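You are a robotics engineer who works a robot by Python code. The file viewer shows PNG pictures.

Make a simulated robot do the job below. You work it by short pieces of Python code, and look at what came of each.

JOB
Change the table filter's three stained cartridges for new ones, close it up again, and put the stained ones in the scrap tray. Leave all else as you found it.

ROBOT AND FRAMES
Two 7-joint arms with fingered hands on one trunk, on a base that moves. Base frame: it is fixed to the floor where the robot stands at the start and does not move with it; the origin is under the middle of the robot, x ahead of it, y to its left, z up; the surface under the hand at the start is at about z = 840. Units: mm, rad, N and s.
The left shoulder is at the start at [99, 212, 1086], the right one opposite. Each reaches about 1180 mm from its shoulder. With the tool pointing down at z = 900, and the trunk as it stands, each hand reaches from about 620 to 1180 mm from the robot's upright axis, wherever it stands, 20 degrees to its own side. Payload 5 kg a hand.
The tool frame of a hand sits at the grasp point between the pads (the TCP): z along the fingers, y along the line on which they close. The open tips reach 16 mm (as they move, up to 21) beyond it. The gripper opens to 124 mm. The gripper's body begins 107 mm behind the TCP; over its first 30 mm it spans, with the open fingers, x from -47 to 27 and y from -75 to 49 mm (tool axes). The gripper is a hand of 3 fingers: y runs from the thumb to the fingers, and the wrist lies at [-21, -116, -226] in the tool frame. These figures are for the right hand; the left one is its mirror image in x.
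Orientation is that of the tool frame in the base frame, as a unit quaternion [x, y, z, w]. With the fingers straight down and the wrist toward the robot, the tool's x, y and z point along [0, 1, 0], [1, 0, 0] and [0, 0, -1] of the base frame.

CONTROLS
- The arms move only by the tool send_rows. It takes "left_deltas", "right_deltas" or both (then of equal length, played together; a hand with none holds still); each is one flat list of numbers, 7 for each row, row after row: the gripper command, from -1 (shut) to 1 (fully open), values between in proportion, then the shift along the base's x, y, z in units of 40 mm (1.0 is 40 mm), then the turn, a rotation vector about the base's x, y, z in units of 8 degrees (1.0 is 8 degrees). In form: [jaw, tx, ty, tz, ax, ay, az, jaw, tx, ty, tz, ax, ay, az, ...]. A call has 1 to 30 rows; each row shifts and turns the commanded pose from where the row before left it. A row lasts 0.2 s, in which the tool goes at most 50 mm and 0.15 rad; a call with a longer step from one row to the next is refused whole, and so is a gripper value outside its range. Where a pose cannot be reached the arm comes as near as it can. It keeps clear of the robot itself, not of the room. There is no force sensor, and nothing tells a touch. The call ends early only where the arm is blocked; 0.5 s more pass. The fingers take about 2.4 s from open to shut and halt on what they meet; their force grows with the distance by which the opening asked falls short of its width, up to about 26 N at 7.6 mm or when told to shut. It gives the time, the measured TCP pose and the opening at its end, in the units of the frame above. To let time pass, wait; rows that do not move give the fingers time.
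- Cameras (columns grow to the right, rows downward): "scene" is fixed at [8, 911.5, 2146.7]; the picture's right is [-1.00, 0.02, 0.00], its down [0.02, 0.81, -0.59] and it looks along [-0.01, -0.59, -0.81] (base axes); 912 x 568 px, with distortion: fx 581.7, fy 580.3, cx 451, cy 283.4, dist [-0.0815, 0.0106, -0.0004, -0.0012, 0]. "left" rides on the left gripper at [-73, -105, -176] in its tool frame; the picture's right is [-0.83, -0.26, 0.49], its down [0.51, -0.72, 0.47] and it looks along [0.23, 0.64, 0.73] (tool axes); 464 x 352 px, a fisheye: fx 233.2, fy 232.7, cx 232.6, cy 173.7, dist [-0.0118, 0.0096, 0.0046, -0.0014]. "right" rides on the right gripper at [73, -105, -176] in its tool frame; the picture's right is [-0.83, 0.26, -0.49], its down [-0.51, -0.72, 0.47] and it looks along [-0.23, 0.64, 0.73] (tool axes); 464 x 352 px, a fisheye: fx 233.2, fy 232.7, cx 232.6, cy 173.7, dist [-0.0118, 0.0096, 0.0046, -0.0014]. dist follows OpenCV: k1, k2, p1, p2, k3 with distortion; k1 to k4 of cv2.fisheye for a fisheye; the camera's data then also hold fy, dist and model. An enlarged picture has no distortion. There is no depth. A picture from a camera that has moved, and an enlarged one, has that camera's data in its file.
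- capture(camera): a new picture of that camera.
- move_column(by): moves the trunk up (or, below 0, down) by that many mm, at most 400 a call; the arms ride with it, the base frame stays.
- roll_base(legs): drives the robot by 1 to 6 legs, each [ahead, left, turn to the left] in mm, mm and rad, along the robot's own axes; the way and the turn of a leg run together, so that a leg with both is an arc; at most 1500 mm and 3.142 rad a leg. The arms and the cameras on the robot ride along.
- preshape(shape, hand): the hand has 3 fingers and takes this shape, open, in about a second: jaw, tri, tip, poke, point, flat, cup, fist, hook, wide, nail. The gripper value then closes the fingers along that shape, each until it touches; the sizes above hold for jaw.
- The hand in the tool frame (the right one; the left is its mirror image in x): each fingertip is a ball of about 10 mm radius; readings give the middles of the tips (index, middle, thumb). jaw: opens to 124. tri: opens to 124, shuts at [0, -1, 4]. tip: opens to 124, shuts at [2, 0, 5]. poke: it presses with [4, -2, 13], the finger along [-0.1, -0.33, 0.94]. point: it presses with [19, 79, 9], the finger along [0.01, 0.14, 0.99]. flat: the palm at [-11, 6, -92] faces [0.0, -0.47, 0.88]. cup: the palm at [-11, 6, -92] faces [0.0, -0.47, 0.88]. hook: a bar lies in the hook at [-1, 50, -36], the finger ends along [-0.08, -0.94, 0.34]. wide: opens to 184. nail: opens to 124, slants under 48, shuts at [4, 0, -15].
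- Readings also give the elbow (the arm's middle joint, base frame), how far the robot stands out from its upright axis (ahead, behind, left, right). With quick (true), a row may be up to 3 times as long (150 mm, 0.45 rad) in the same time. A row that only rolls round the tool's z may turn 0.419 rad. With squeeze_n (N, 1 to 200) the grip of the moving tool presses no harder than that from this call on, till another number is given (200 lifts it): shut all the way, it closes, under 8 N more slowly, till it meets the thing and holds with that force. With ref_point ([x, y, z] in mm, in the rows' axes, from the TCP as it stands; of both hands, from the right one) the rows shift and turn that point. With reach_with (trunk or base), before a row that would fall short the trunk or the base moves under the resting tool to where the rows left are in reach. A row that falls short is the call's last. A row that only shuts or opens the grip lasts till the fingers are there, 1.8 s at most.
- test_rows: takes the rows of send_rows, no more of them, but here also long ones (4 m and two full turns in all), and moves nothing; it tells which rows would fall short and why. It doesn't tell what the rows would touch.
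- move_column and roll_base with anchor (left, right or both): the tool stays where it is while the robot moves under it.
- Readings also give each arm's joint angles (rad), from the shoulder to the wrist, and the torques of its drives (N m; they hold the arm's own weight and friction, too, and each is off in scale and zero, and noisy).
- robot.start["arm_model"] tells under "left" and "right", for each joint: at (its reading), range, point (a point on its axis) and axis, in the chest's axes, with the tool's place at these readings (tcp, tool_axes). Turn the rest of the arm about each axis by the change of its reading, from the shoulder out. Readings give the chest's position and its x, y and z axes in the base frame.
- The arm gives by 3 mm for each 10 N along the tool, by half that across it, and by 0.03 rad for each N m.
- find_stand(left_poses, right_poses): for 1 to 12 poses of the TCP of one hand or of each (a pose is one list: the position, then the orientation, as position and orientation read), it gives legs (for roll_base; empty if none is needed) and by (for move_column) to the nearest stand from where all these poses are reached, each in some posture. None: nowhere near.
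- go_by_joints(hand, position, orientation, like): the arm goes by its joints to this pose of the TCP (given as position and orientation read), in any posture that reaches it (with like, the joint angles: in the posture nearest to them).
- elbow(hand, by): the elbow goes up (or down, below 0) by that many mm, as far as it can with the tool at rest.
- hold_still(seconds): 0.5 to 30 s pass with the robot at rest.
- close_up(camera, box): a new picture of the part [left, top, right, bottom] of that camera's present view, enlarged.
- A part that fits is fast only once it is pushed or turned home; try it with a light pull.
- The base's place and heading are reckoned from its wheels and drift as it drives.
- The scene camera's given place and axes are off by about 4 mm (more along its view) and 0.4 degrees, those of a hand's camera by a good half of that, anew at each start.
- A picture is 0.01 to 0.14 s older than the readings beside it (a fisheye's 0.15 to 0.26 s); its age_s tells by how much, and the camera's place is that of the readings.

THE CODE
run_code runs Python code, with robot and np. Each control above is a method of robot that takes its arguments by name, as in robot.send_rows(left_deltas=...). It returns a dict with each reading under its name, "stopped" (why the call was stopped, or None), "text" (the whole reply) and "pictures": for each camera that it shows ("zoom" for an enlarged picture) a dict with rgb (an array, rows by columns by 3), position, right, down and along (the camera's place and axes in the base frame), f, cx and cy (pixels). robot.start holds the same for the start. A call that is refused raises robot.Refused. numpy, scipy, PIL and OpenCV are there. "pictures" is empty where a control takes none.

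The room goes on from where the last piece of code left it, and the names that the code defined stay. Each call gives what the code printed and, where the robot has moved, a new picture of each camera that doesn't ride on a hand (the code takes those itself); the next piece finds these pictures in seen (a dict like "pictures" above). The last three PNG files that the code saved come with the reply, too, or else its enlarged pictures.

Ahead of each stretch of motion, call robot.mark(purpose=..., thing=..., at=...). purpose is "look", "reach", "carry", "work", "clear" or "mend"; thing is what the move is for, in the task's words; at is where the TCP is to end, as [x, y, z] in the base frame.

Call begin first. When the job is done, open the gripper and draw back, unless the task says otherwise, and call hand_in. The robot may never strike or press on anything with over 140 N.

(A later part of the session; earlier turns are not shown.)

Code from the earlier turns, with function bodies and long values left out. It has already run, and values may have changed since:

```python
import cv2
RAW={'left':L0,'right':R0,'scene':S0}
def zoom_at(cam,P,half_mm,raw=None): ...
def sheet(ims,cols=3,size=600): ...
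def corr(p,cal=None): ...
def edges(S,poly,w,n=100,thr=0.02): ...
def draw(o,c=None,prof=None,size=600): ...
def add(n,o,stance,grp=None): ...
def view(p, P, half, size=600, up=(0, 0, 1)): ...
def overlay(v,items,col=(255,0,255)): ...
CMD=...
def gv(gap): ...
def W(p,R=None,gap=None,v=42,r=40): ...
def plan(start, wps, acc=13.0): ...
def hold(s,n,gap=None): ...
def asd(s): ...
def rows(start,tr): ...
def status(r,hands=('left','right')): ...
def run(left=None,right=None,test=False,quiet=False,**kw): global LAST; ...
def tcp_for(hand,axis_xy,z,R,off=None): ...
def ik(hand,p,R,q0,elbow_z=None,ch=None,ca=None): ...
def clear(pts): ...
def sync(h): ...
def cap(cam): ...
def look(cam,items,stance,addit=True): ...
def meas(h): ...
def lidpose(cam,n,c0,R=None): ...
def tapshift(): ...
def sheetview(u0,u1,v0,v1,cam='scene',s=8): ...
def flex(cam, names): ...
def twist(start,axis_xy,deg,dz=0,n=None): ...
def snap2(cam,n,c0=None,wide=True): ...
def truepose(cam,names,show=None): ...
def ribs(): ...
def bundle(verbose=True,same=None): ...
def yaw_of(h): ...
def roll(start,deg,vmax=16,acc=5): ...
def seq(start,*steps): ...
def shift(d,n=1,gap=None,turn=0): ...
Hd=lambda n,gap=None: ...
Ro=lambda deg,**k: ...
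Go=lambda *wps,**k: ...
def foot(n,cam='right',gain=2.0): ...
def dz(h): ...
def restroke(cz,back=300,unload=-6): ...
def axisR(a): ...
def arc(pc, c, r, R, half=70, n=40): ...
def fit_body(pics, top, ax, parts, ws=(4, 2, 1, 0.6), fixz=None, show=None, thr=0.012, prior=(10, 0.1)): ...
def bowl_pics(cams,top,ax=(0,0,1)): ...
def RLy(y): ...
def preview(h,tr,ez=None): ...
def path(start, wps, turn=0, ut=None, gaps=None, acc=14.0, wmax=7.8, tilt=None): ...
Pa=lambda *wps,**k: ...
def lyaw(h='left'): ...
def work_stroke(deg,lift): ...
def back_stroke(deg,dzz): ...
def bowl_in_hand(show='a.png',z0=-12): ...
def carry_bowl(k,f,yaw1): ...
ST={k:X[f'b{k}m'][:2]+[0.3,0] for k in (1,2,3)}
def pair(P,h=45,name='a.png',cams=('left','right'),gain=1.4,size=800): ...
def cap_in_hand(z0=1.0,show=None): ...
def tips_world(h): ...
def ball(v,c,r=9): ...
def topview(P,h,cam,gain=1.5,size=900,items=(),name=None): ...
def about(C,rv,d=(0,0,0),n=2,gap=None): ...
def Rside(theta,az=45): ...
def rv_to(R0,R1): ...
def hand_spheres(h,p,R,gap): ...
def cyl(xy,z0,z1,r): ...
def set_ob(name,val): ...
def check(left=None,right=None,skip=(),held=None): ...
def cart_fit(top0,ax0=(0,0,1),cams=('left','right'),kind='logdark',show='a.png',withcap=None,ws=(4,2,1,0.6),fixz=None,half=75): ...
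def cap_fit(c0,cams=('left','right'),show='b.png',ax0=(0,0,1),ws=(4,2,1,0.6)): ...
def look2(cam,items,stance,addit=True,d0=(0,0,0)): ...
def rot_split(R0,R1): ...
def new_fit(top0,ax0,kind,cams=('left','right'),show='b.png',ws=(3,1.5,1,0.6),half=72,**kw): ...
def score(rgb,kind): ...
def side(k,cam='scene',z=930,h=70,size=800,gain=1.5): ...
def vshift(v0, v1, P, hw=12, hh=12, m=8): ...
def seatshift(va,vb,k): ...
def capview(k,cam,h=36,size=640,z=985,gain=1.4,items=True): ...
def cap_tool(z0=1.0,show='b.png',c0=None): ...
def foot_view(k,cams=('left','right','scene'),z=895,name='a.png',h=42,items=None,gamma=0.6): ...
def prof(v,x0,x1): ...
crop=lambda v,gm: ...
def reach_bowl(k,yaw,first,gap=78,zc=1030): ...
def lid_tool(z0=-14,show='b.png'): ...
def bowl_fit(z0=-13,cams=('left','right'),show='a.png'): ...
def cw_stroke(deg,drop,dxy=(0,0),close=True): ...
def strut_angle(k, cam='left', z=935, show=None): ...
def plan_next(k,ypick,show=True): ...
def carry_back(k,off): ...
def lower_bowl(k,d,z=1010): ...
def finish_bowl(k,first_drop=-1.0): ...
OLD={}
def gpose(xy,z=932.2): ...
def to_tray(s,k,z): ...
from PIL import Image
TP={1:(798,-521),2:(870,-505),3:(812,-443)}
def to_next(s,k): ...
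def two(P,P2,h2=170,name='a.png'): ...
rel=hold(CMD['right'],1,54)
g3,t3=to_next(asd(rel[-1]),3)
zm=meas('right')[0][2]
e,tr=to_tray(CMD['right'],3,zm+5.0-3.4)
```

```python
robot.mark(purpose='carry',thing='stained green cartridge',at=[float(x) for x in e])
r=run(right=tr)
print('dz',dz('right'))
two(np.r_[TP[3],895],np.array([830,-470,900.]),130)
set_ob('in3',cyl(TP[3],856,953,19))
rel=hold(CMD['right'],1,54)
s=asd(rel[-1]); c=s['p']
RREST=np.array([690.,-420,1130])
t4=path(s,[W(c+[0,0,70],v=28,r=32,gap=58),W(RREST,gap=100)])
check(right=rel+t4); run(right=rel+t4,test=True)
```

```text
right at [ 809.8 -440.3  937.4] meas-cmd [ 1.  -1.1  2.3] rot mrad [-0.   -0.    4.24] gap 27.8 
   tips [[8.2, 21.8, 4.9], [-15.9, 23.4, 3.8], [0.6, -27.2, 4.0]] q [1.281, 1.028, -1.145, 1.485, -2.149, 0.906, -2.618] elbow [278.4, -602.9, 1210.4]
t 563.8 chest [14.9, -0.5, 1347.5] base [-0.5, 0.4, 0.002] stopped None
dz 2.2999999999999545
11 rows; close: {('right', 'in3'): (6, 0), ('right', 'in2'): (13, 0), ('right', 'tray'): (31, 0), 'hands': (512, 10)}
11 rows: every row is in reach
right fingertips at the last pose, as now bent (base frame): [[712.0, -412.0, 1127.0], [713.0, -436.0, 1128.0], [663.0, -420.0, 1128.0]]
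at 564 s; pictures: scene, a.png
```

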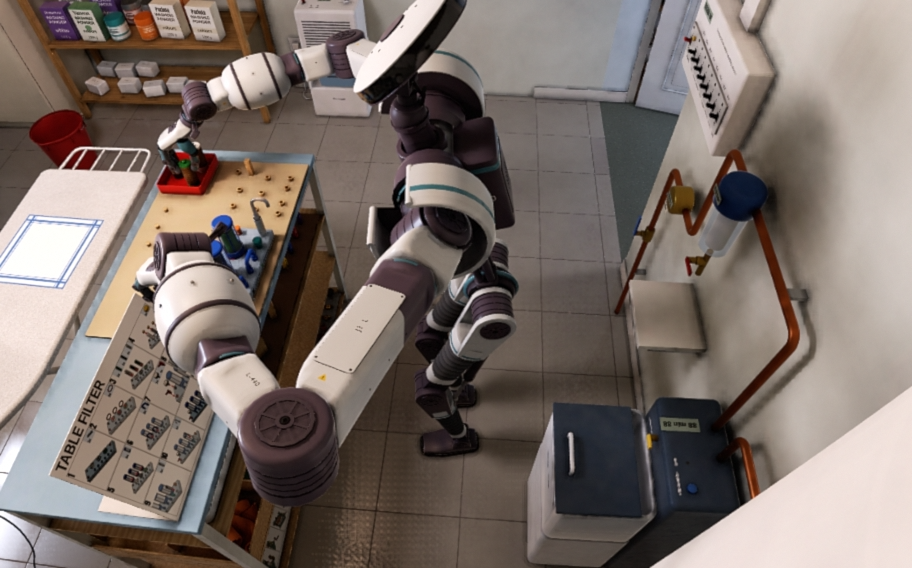

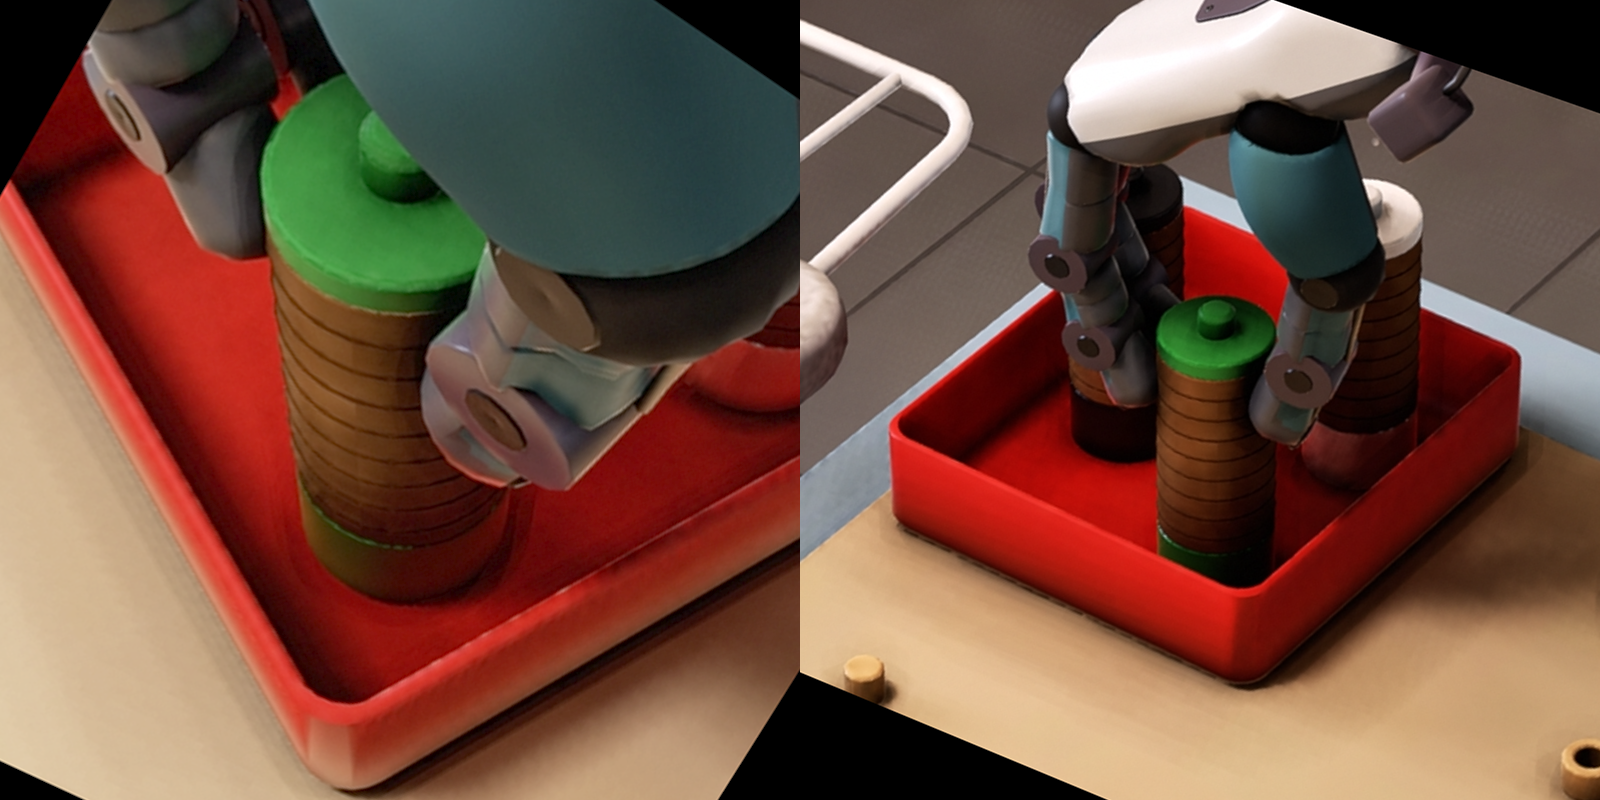

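```python
robot.mark(purpose='clear',thing='stained green cartridge',at=[float(x) for x in RREST])
run(right=rel,quiet=True)
r=run(right=t4)
cap('scene'); P2=np.array([830,-470,900.]); zz=zoom_at('scene',P2,150,corr(RAW['scene'])); a=view(zz,P2,130,800)['rgb']
P2=np.array([600,-50,930.]); zz=zoom_at('scene',P2,260,corr(RAW['scene'])); b=view(zz,P2,230,800)['rgb']
sheet([a,b],2,800).save('a.png')
ims=[]
for cam in ('left','right'):
    cap(cam); ims.append(cv2.resize(RAW[cam]['rgb'],None,fx=2,fy=2,interpolation=cv2.INTER_CUBIC))
Image.fromarray(np.hstack(ims)).save('b.png')
print(tapshift())
```

```text
right at [ 689.  -420.5 1132.4] meas-cmd [-1.  -0.5  2.4] rot mrad [-2.83 -2.83  2.83] gap 96.2 
   tips [[9.3, 57.5, 5.2], [-15.8, 57.7, 5.3], [-0.4, -58.8, 4.1]] q [1.408, 1.278, -1.03, 1.923, -2.018, 1.203, -2.498] elbow [195.5, -661.0, 1291.4]
t 567.9 chest [15.0, -0.7, 1347.4] base [-0.5, 0.4, 0.002] stopped None
{'tap': (-1.88, 3.99, 0.98), 'corner': (-1.64, 3.75, 1.0), 'sock': (0.23, 0.0, 1.0), 'sock2': (0.23, 0.0, 1.0)}
{'position': array([   8. ,  911.5, 2146.7]), 'right': array([-1.  ,  0.02,  0.  ]), 'down': array([ 0.02,  0.81, -0.59]), 'along': array([-0.01, -0.59, -0.81]), 'f': 6398.4, 'cx': 2559.5, 'cy': 1097.7, 'age_s': 0.025, 'rgb': array([[[201, 157, 115],
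        [202, 159, 116],
        [202, 159, 115],
        ...,
        [ 78,  60,  42],
        [ 75,  59,  41],
        [ 76,  60,  42]],

       [[200, 157, 114],
        [201, 158, 114],
        [201, 158, 114],
        ...,
        [ 78,  61,  43],
        [ 76,  61,  42],
        [ 76,  60,  42]],

       [[199, 156, 112],
        [200, 157, 113],
        [201, 158, 114],
        ...,
        [ 77,  60,  42],
        [ 77,  62,  44],
        [ 78,  62,  44]],

       ...,

       [[ 46,  51,  41],
        [ 48,  59,  45],
        [ 49,  68,  50],
        ...,
        [ 33,  19,   8],
        [ 32,  17,   7],
        [ 33,  19,   8]],

       [[ 45,  60,  45],
        [ 45,  64,  47],
        [ 44,  68,  48],
        ...,
        [ 33,  19,   8],
        [ 33,  18,   8],
        [ 32,  18,   8]],

       [[ 39,  62,  45],
        [ 41,  66,  47],
        [ 43,  69,  49],
        ...,
        [ 32,  18,   8],
        [ 31,  17,   6],
        [ 32,  18,   6]]], shape=(572, 912, 3), dtype=uint8), 'cam': 'scene'}
at 568 s; pictures: scene, a.png, b.png
```

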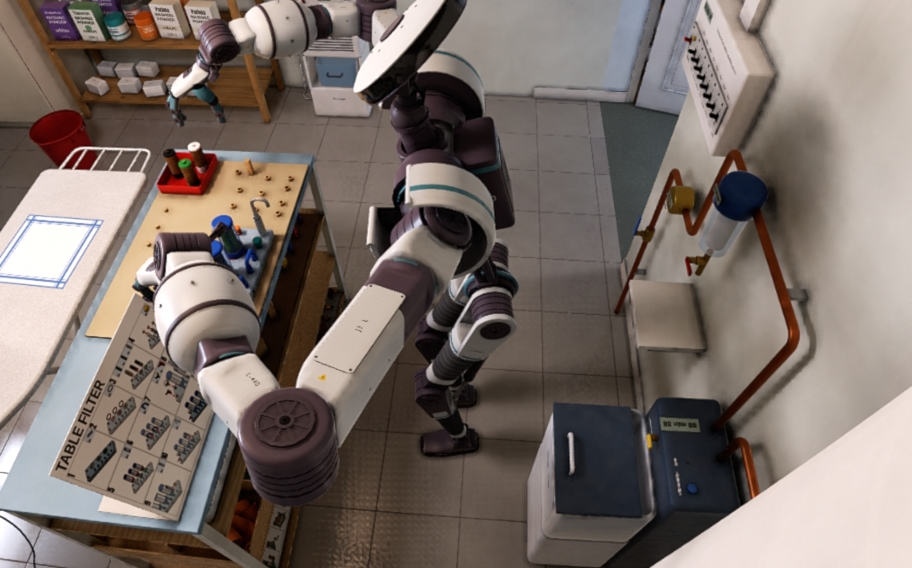

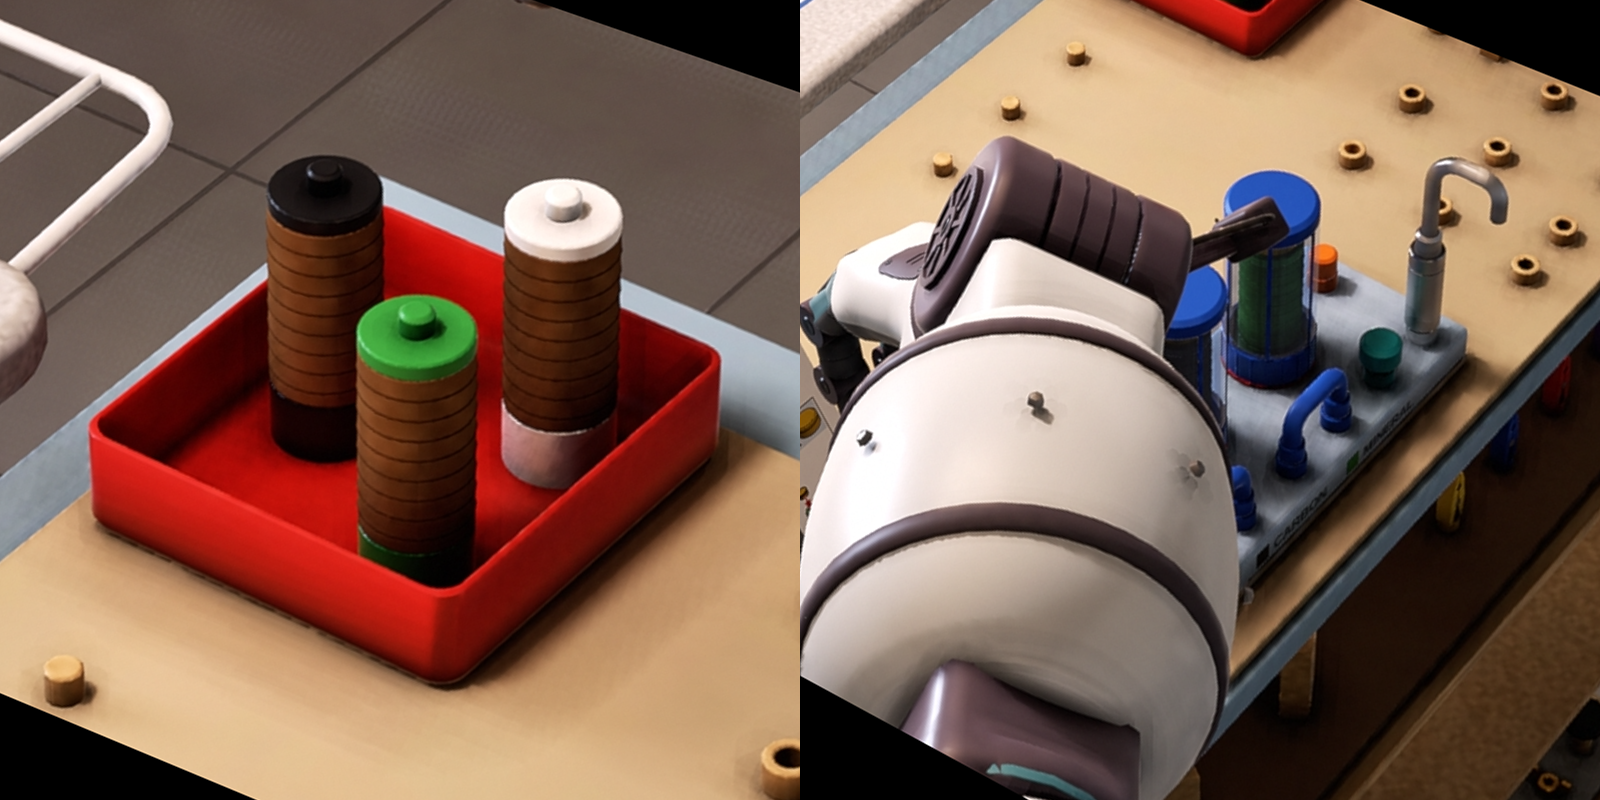

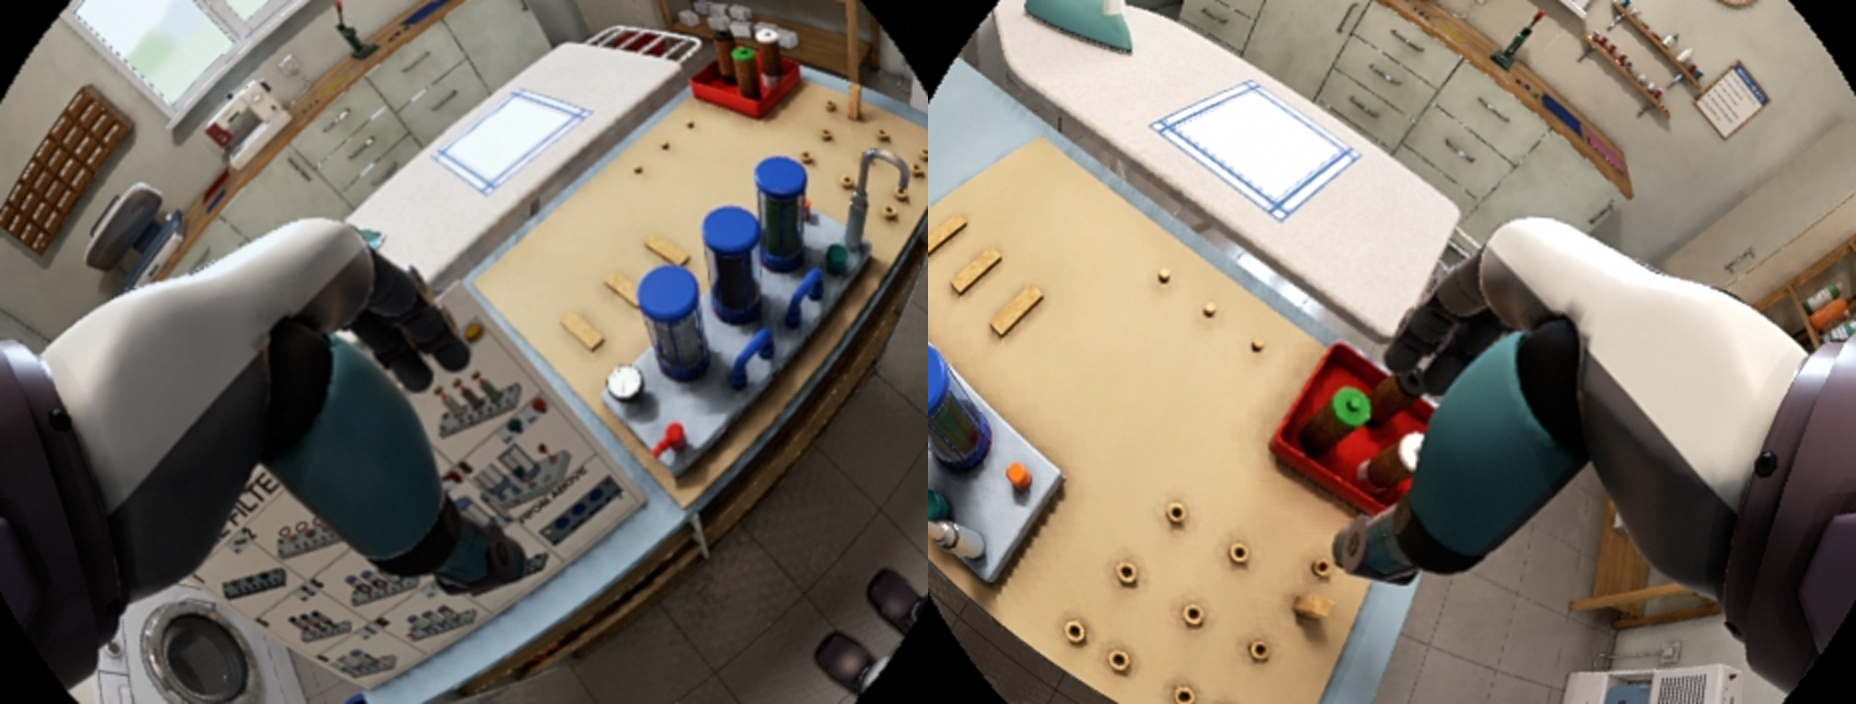

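```python
ims=[]
cap('left')
for k in (1,2,3):
    c=np.r_[ST[k],945]
    zz=zoom_at('left',c,90,corr(RAW['left'])); v=view(zz,c,78,640)
    v['rgb']=np.clip(255*(v['rgb']/255.)**0.7,0,255).astype(np.uint8)
    ims.append(v['rgb'])
sheet(ims,3,640).save('a.png')
cap('scene')
A=robot.start['pictures']['scene']['rgb']; B=RAW['scene']['rgb']
box=(slice(120,560),slice(0,340))
Image.fromarray(np.hstack([cv2.resize(X[box],None,fx=2.3,fy=2.3,interpolation=cv2.INTER_CUBIC) for X in (A,B)])).save('b.png')
```

```text
at 568 s; pictures: a.png, b.png
```

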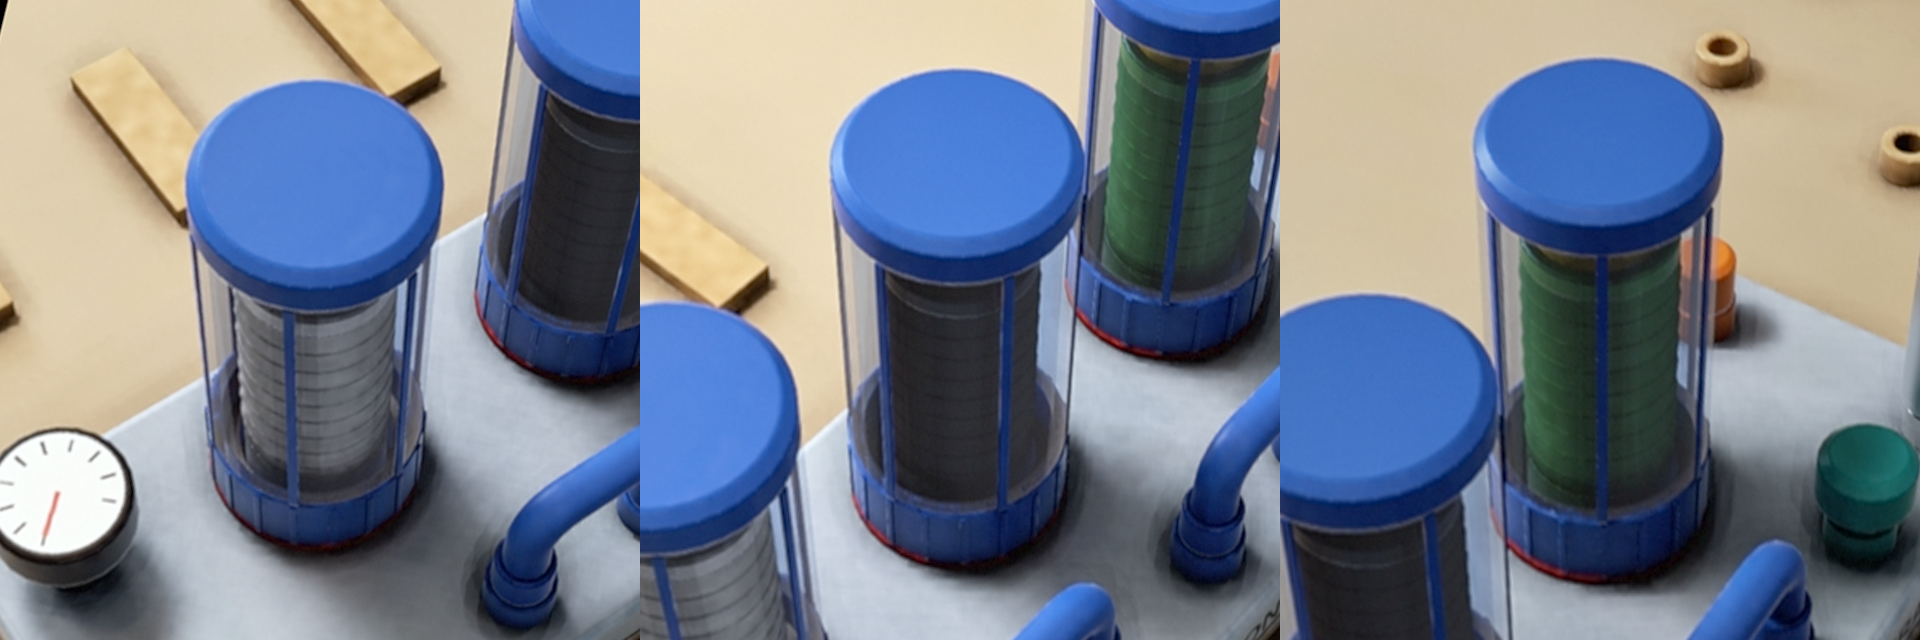

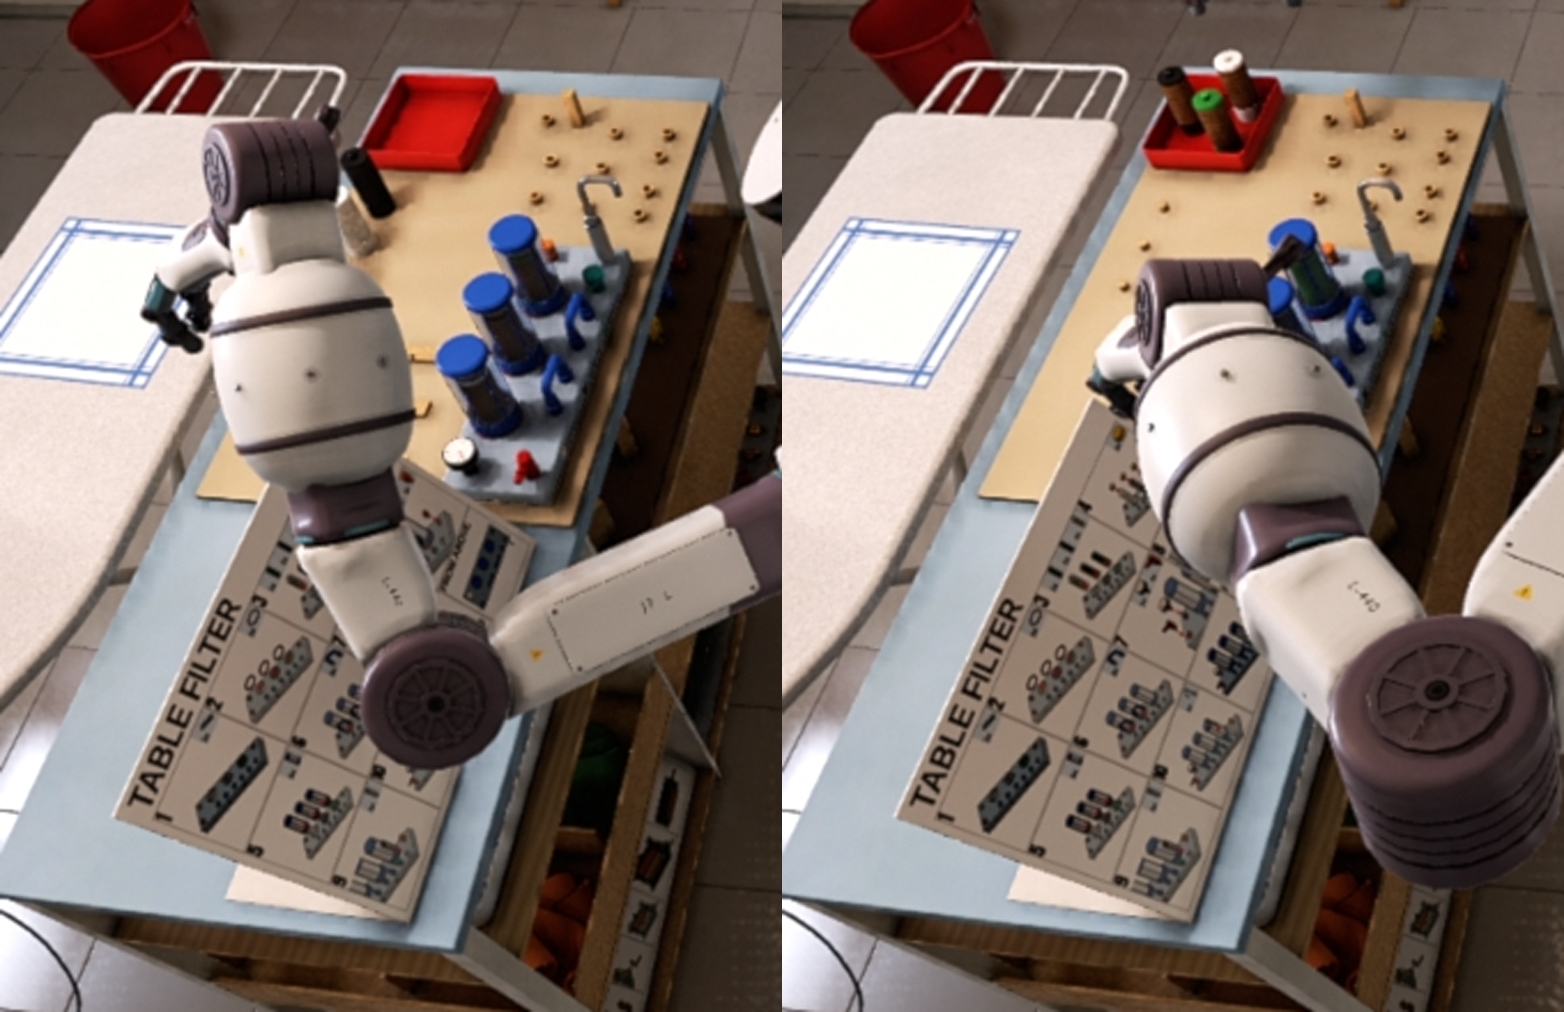

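Request:
hand_in()

```text
Handed in.
```

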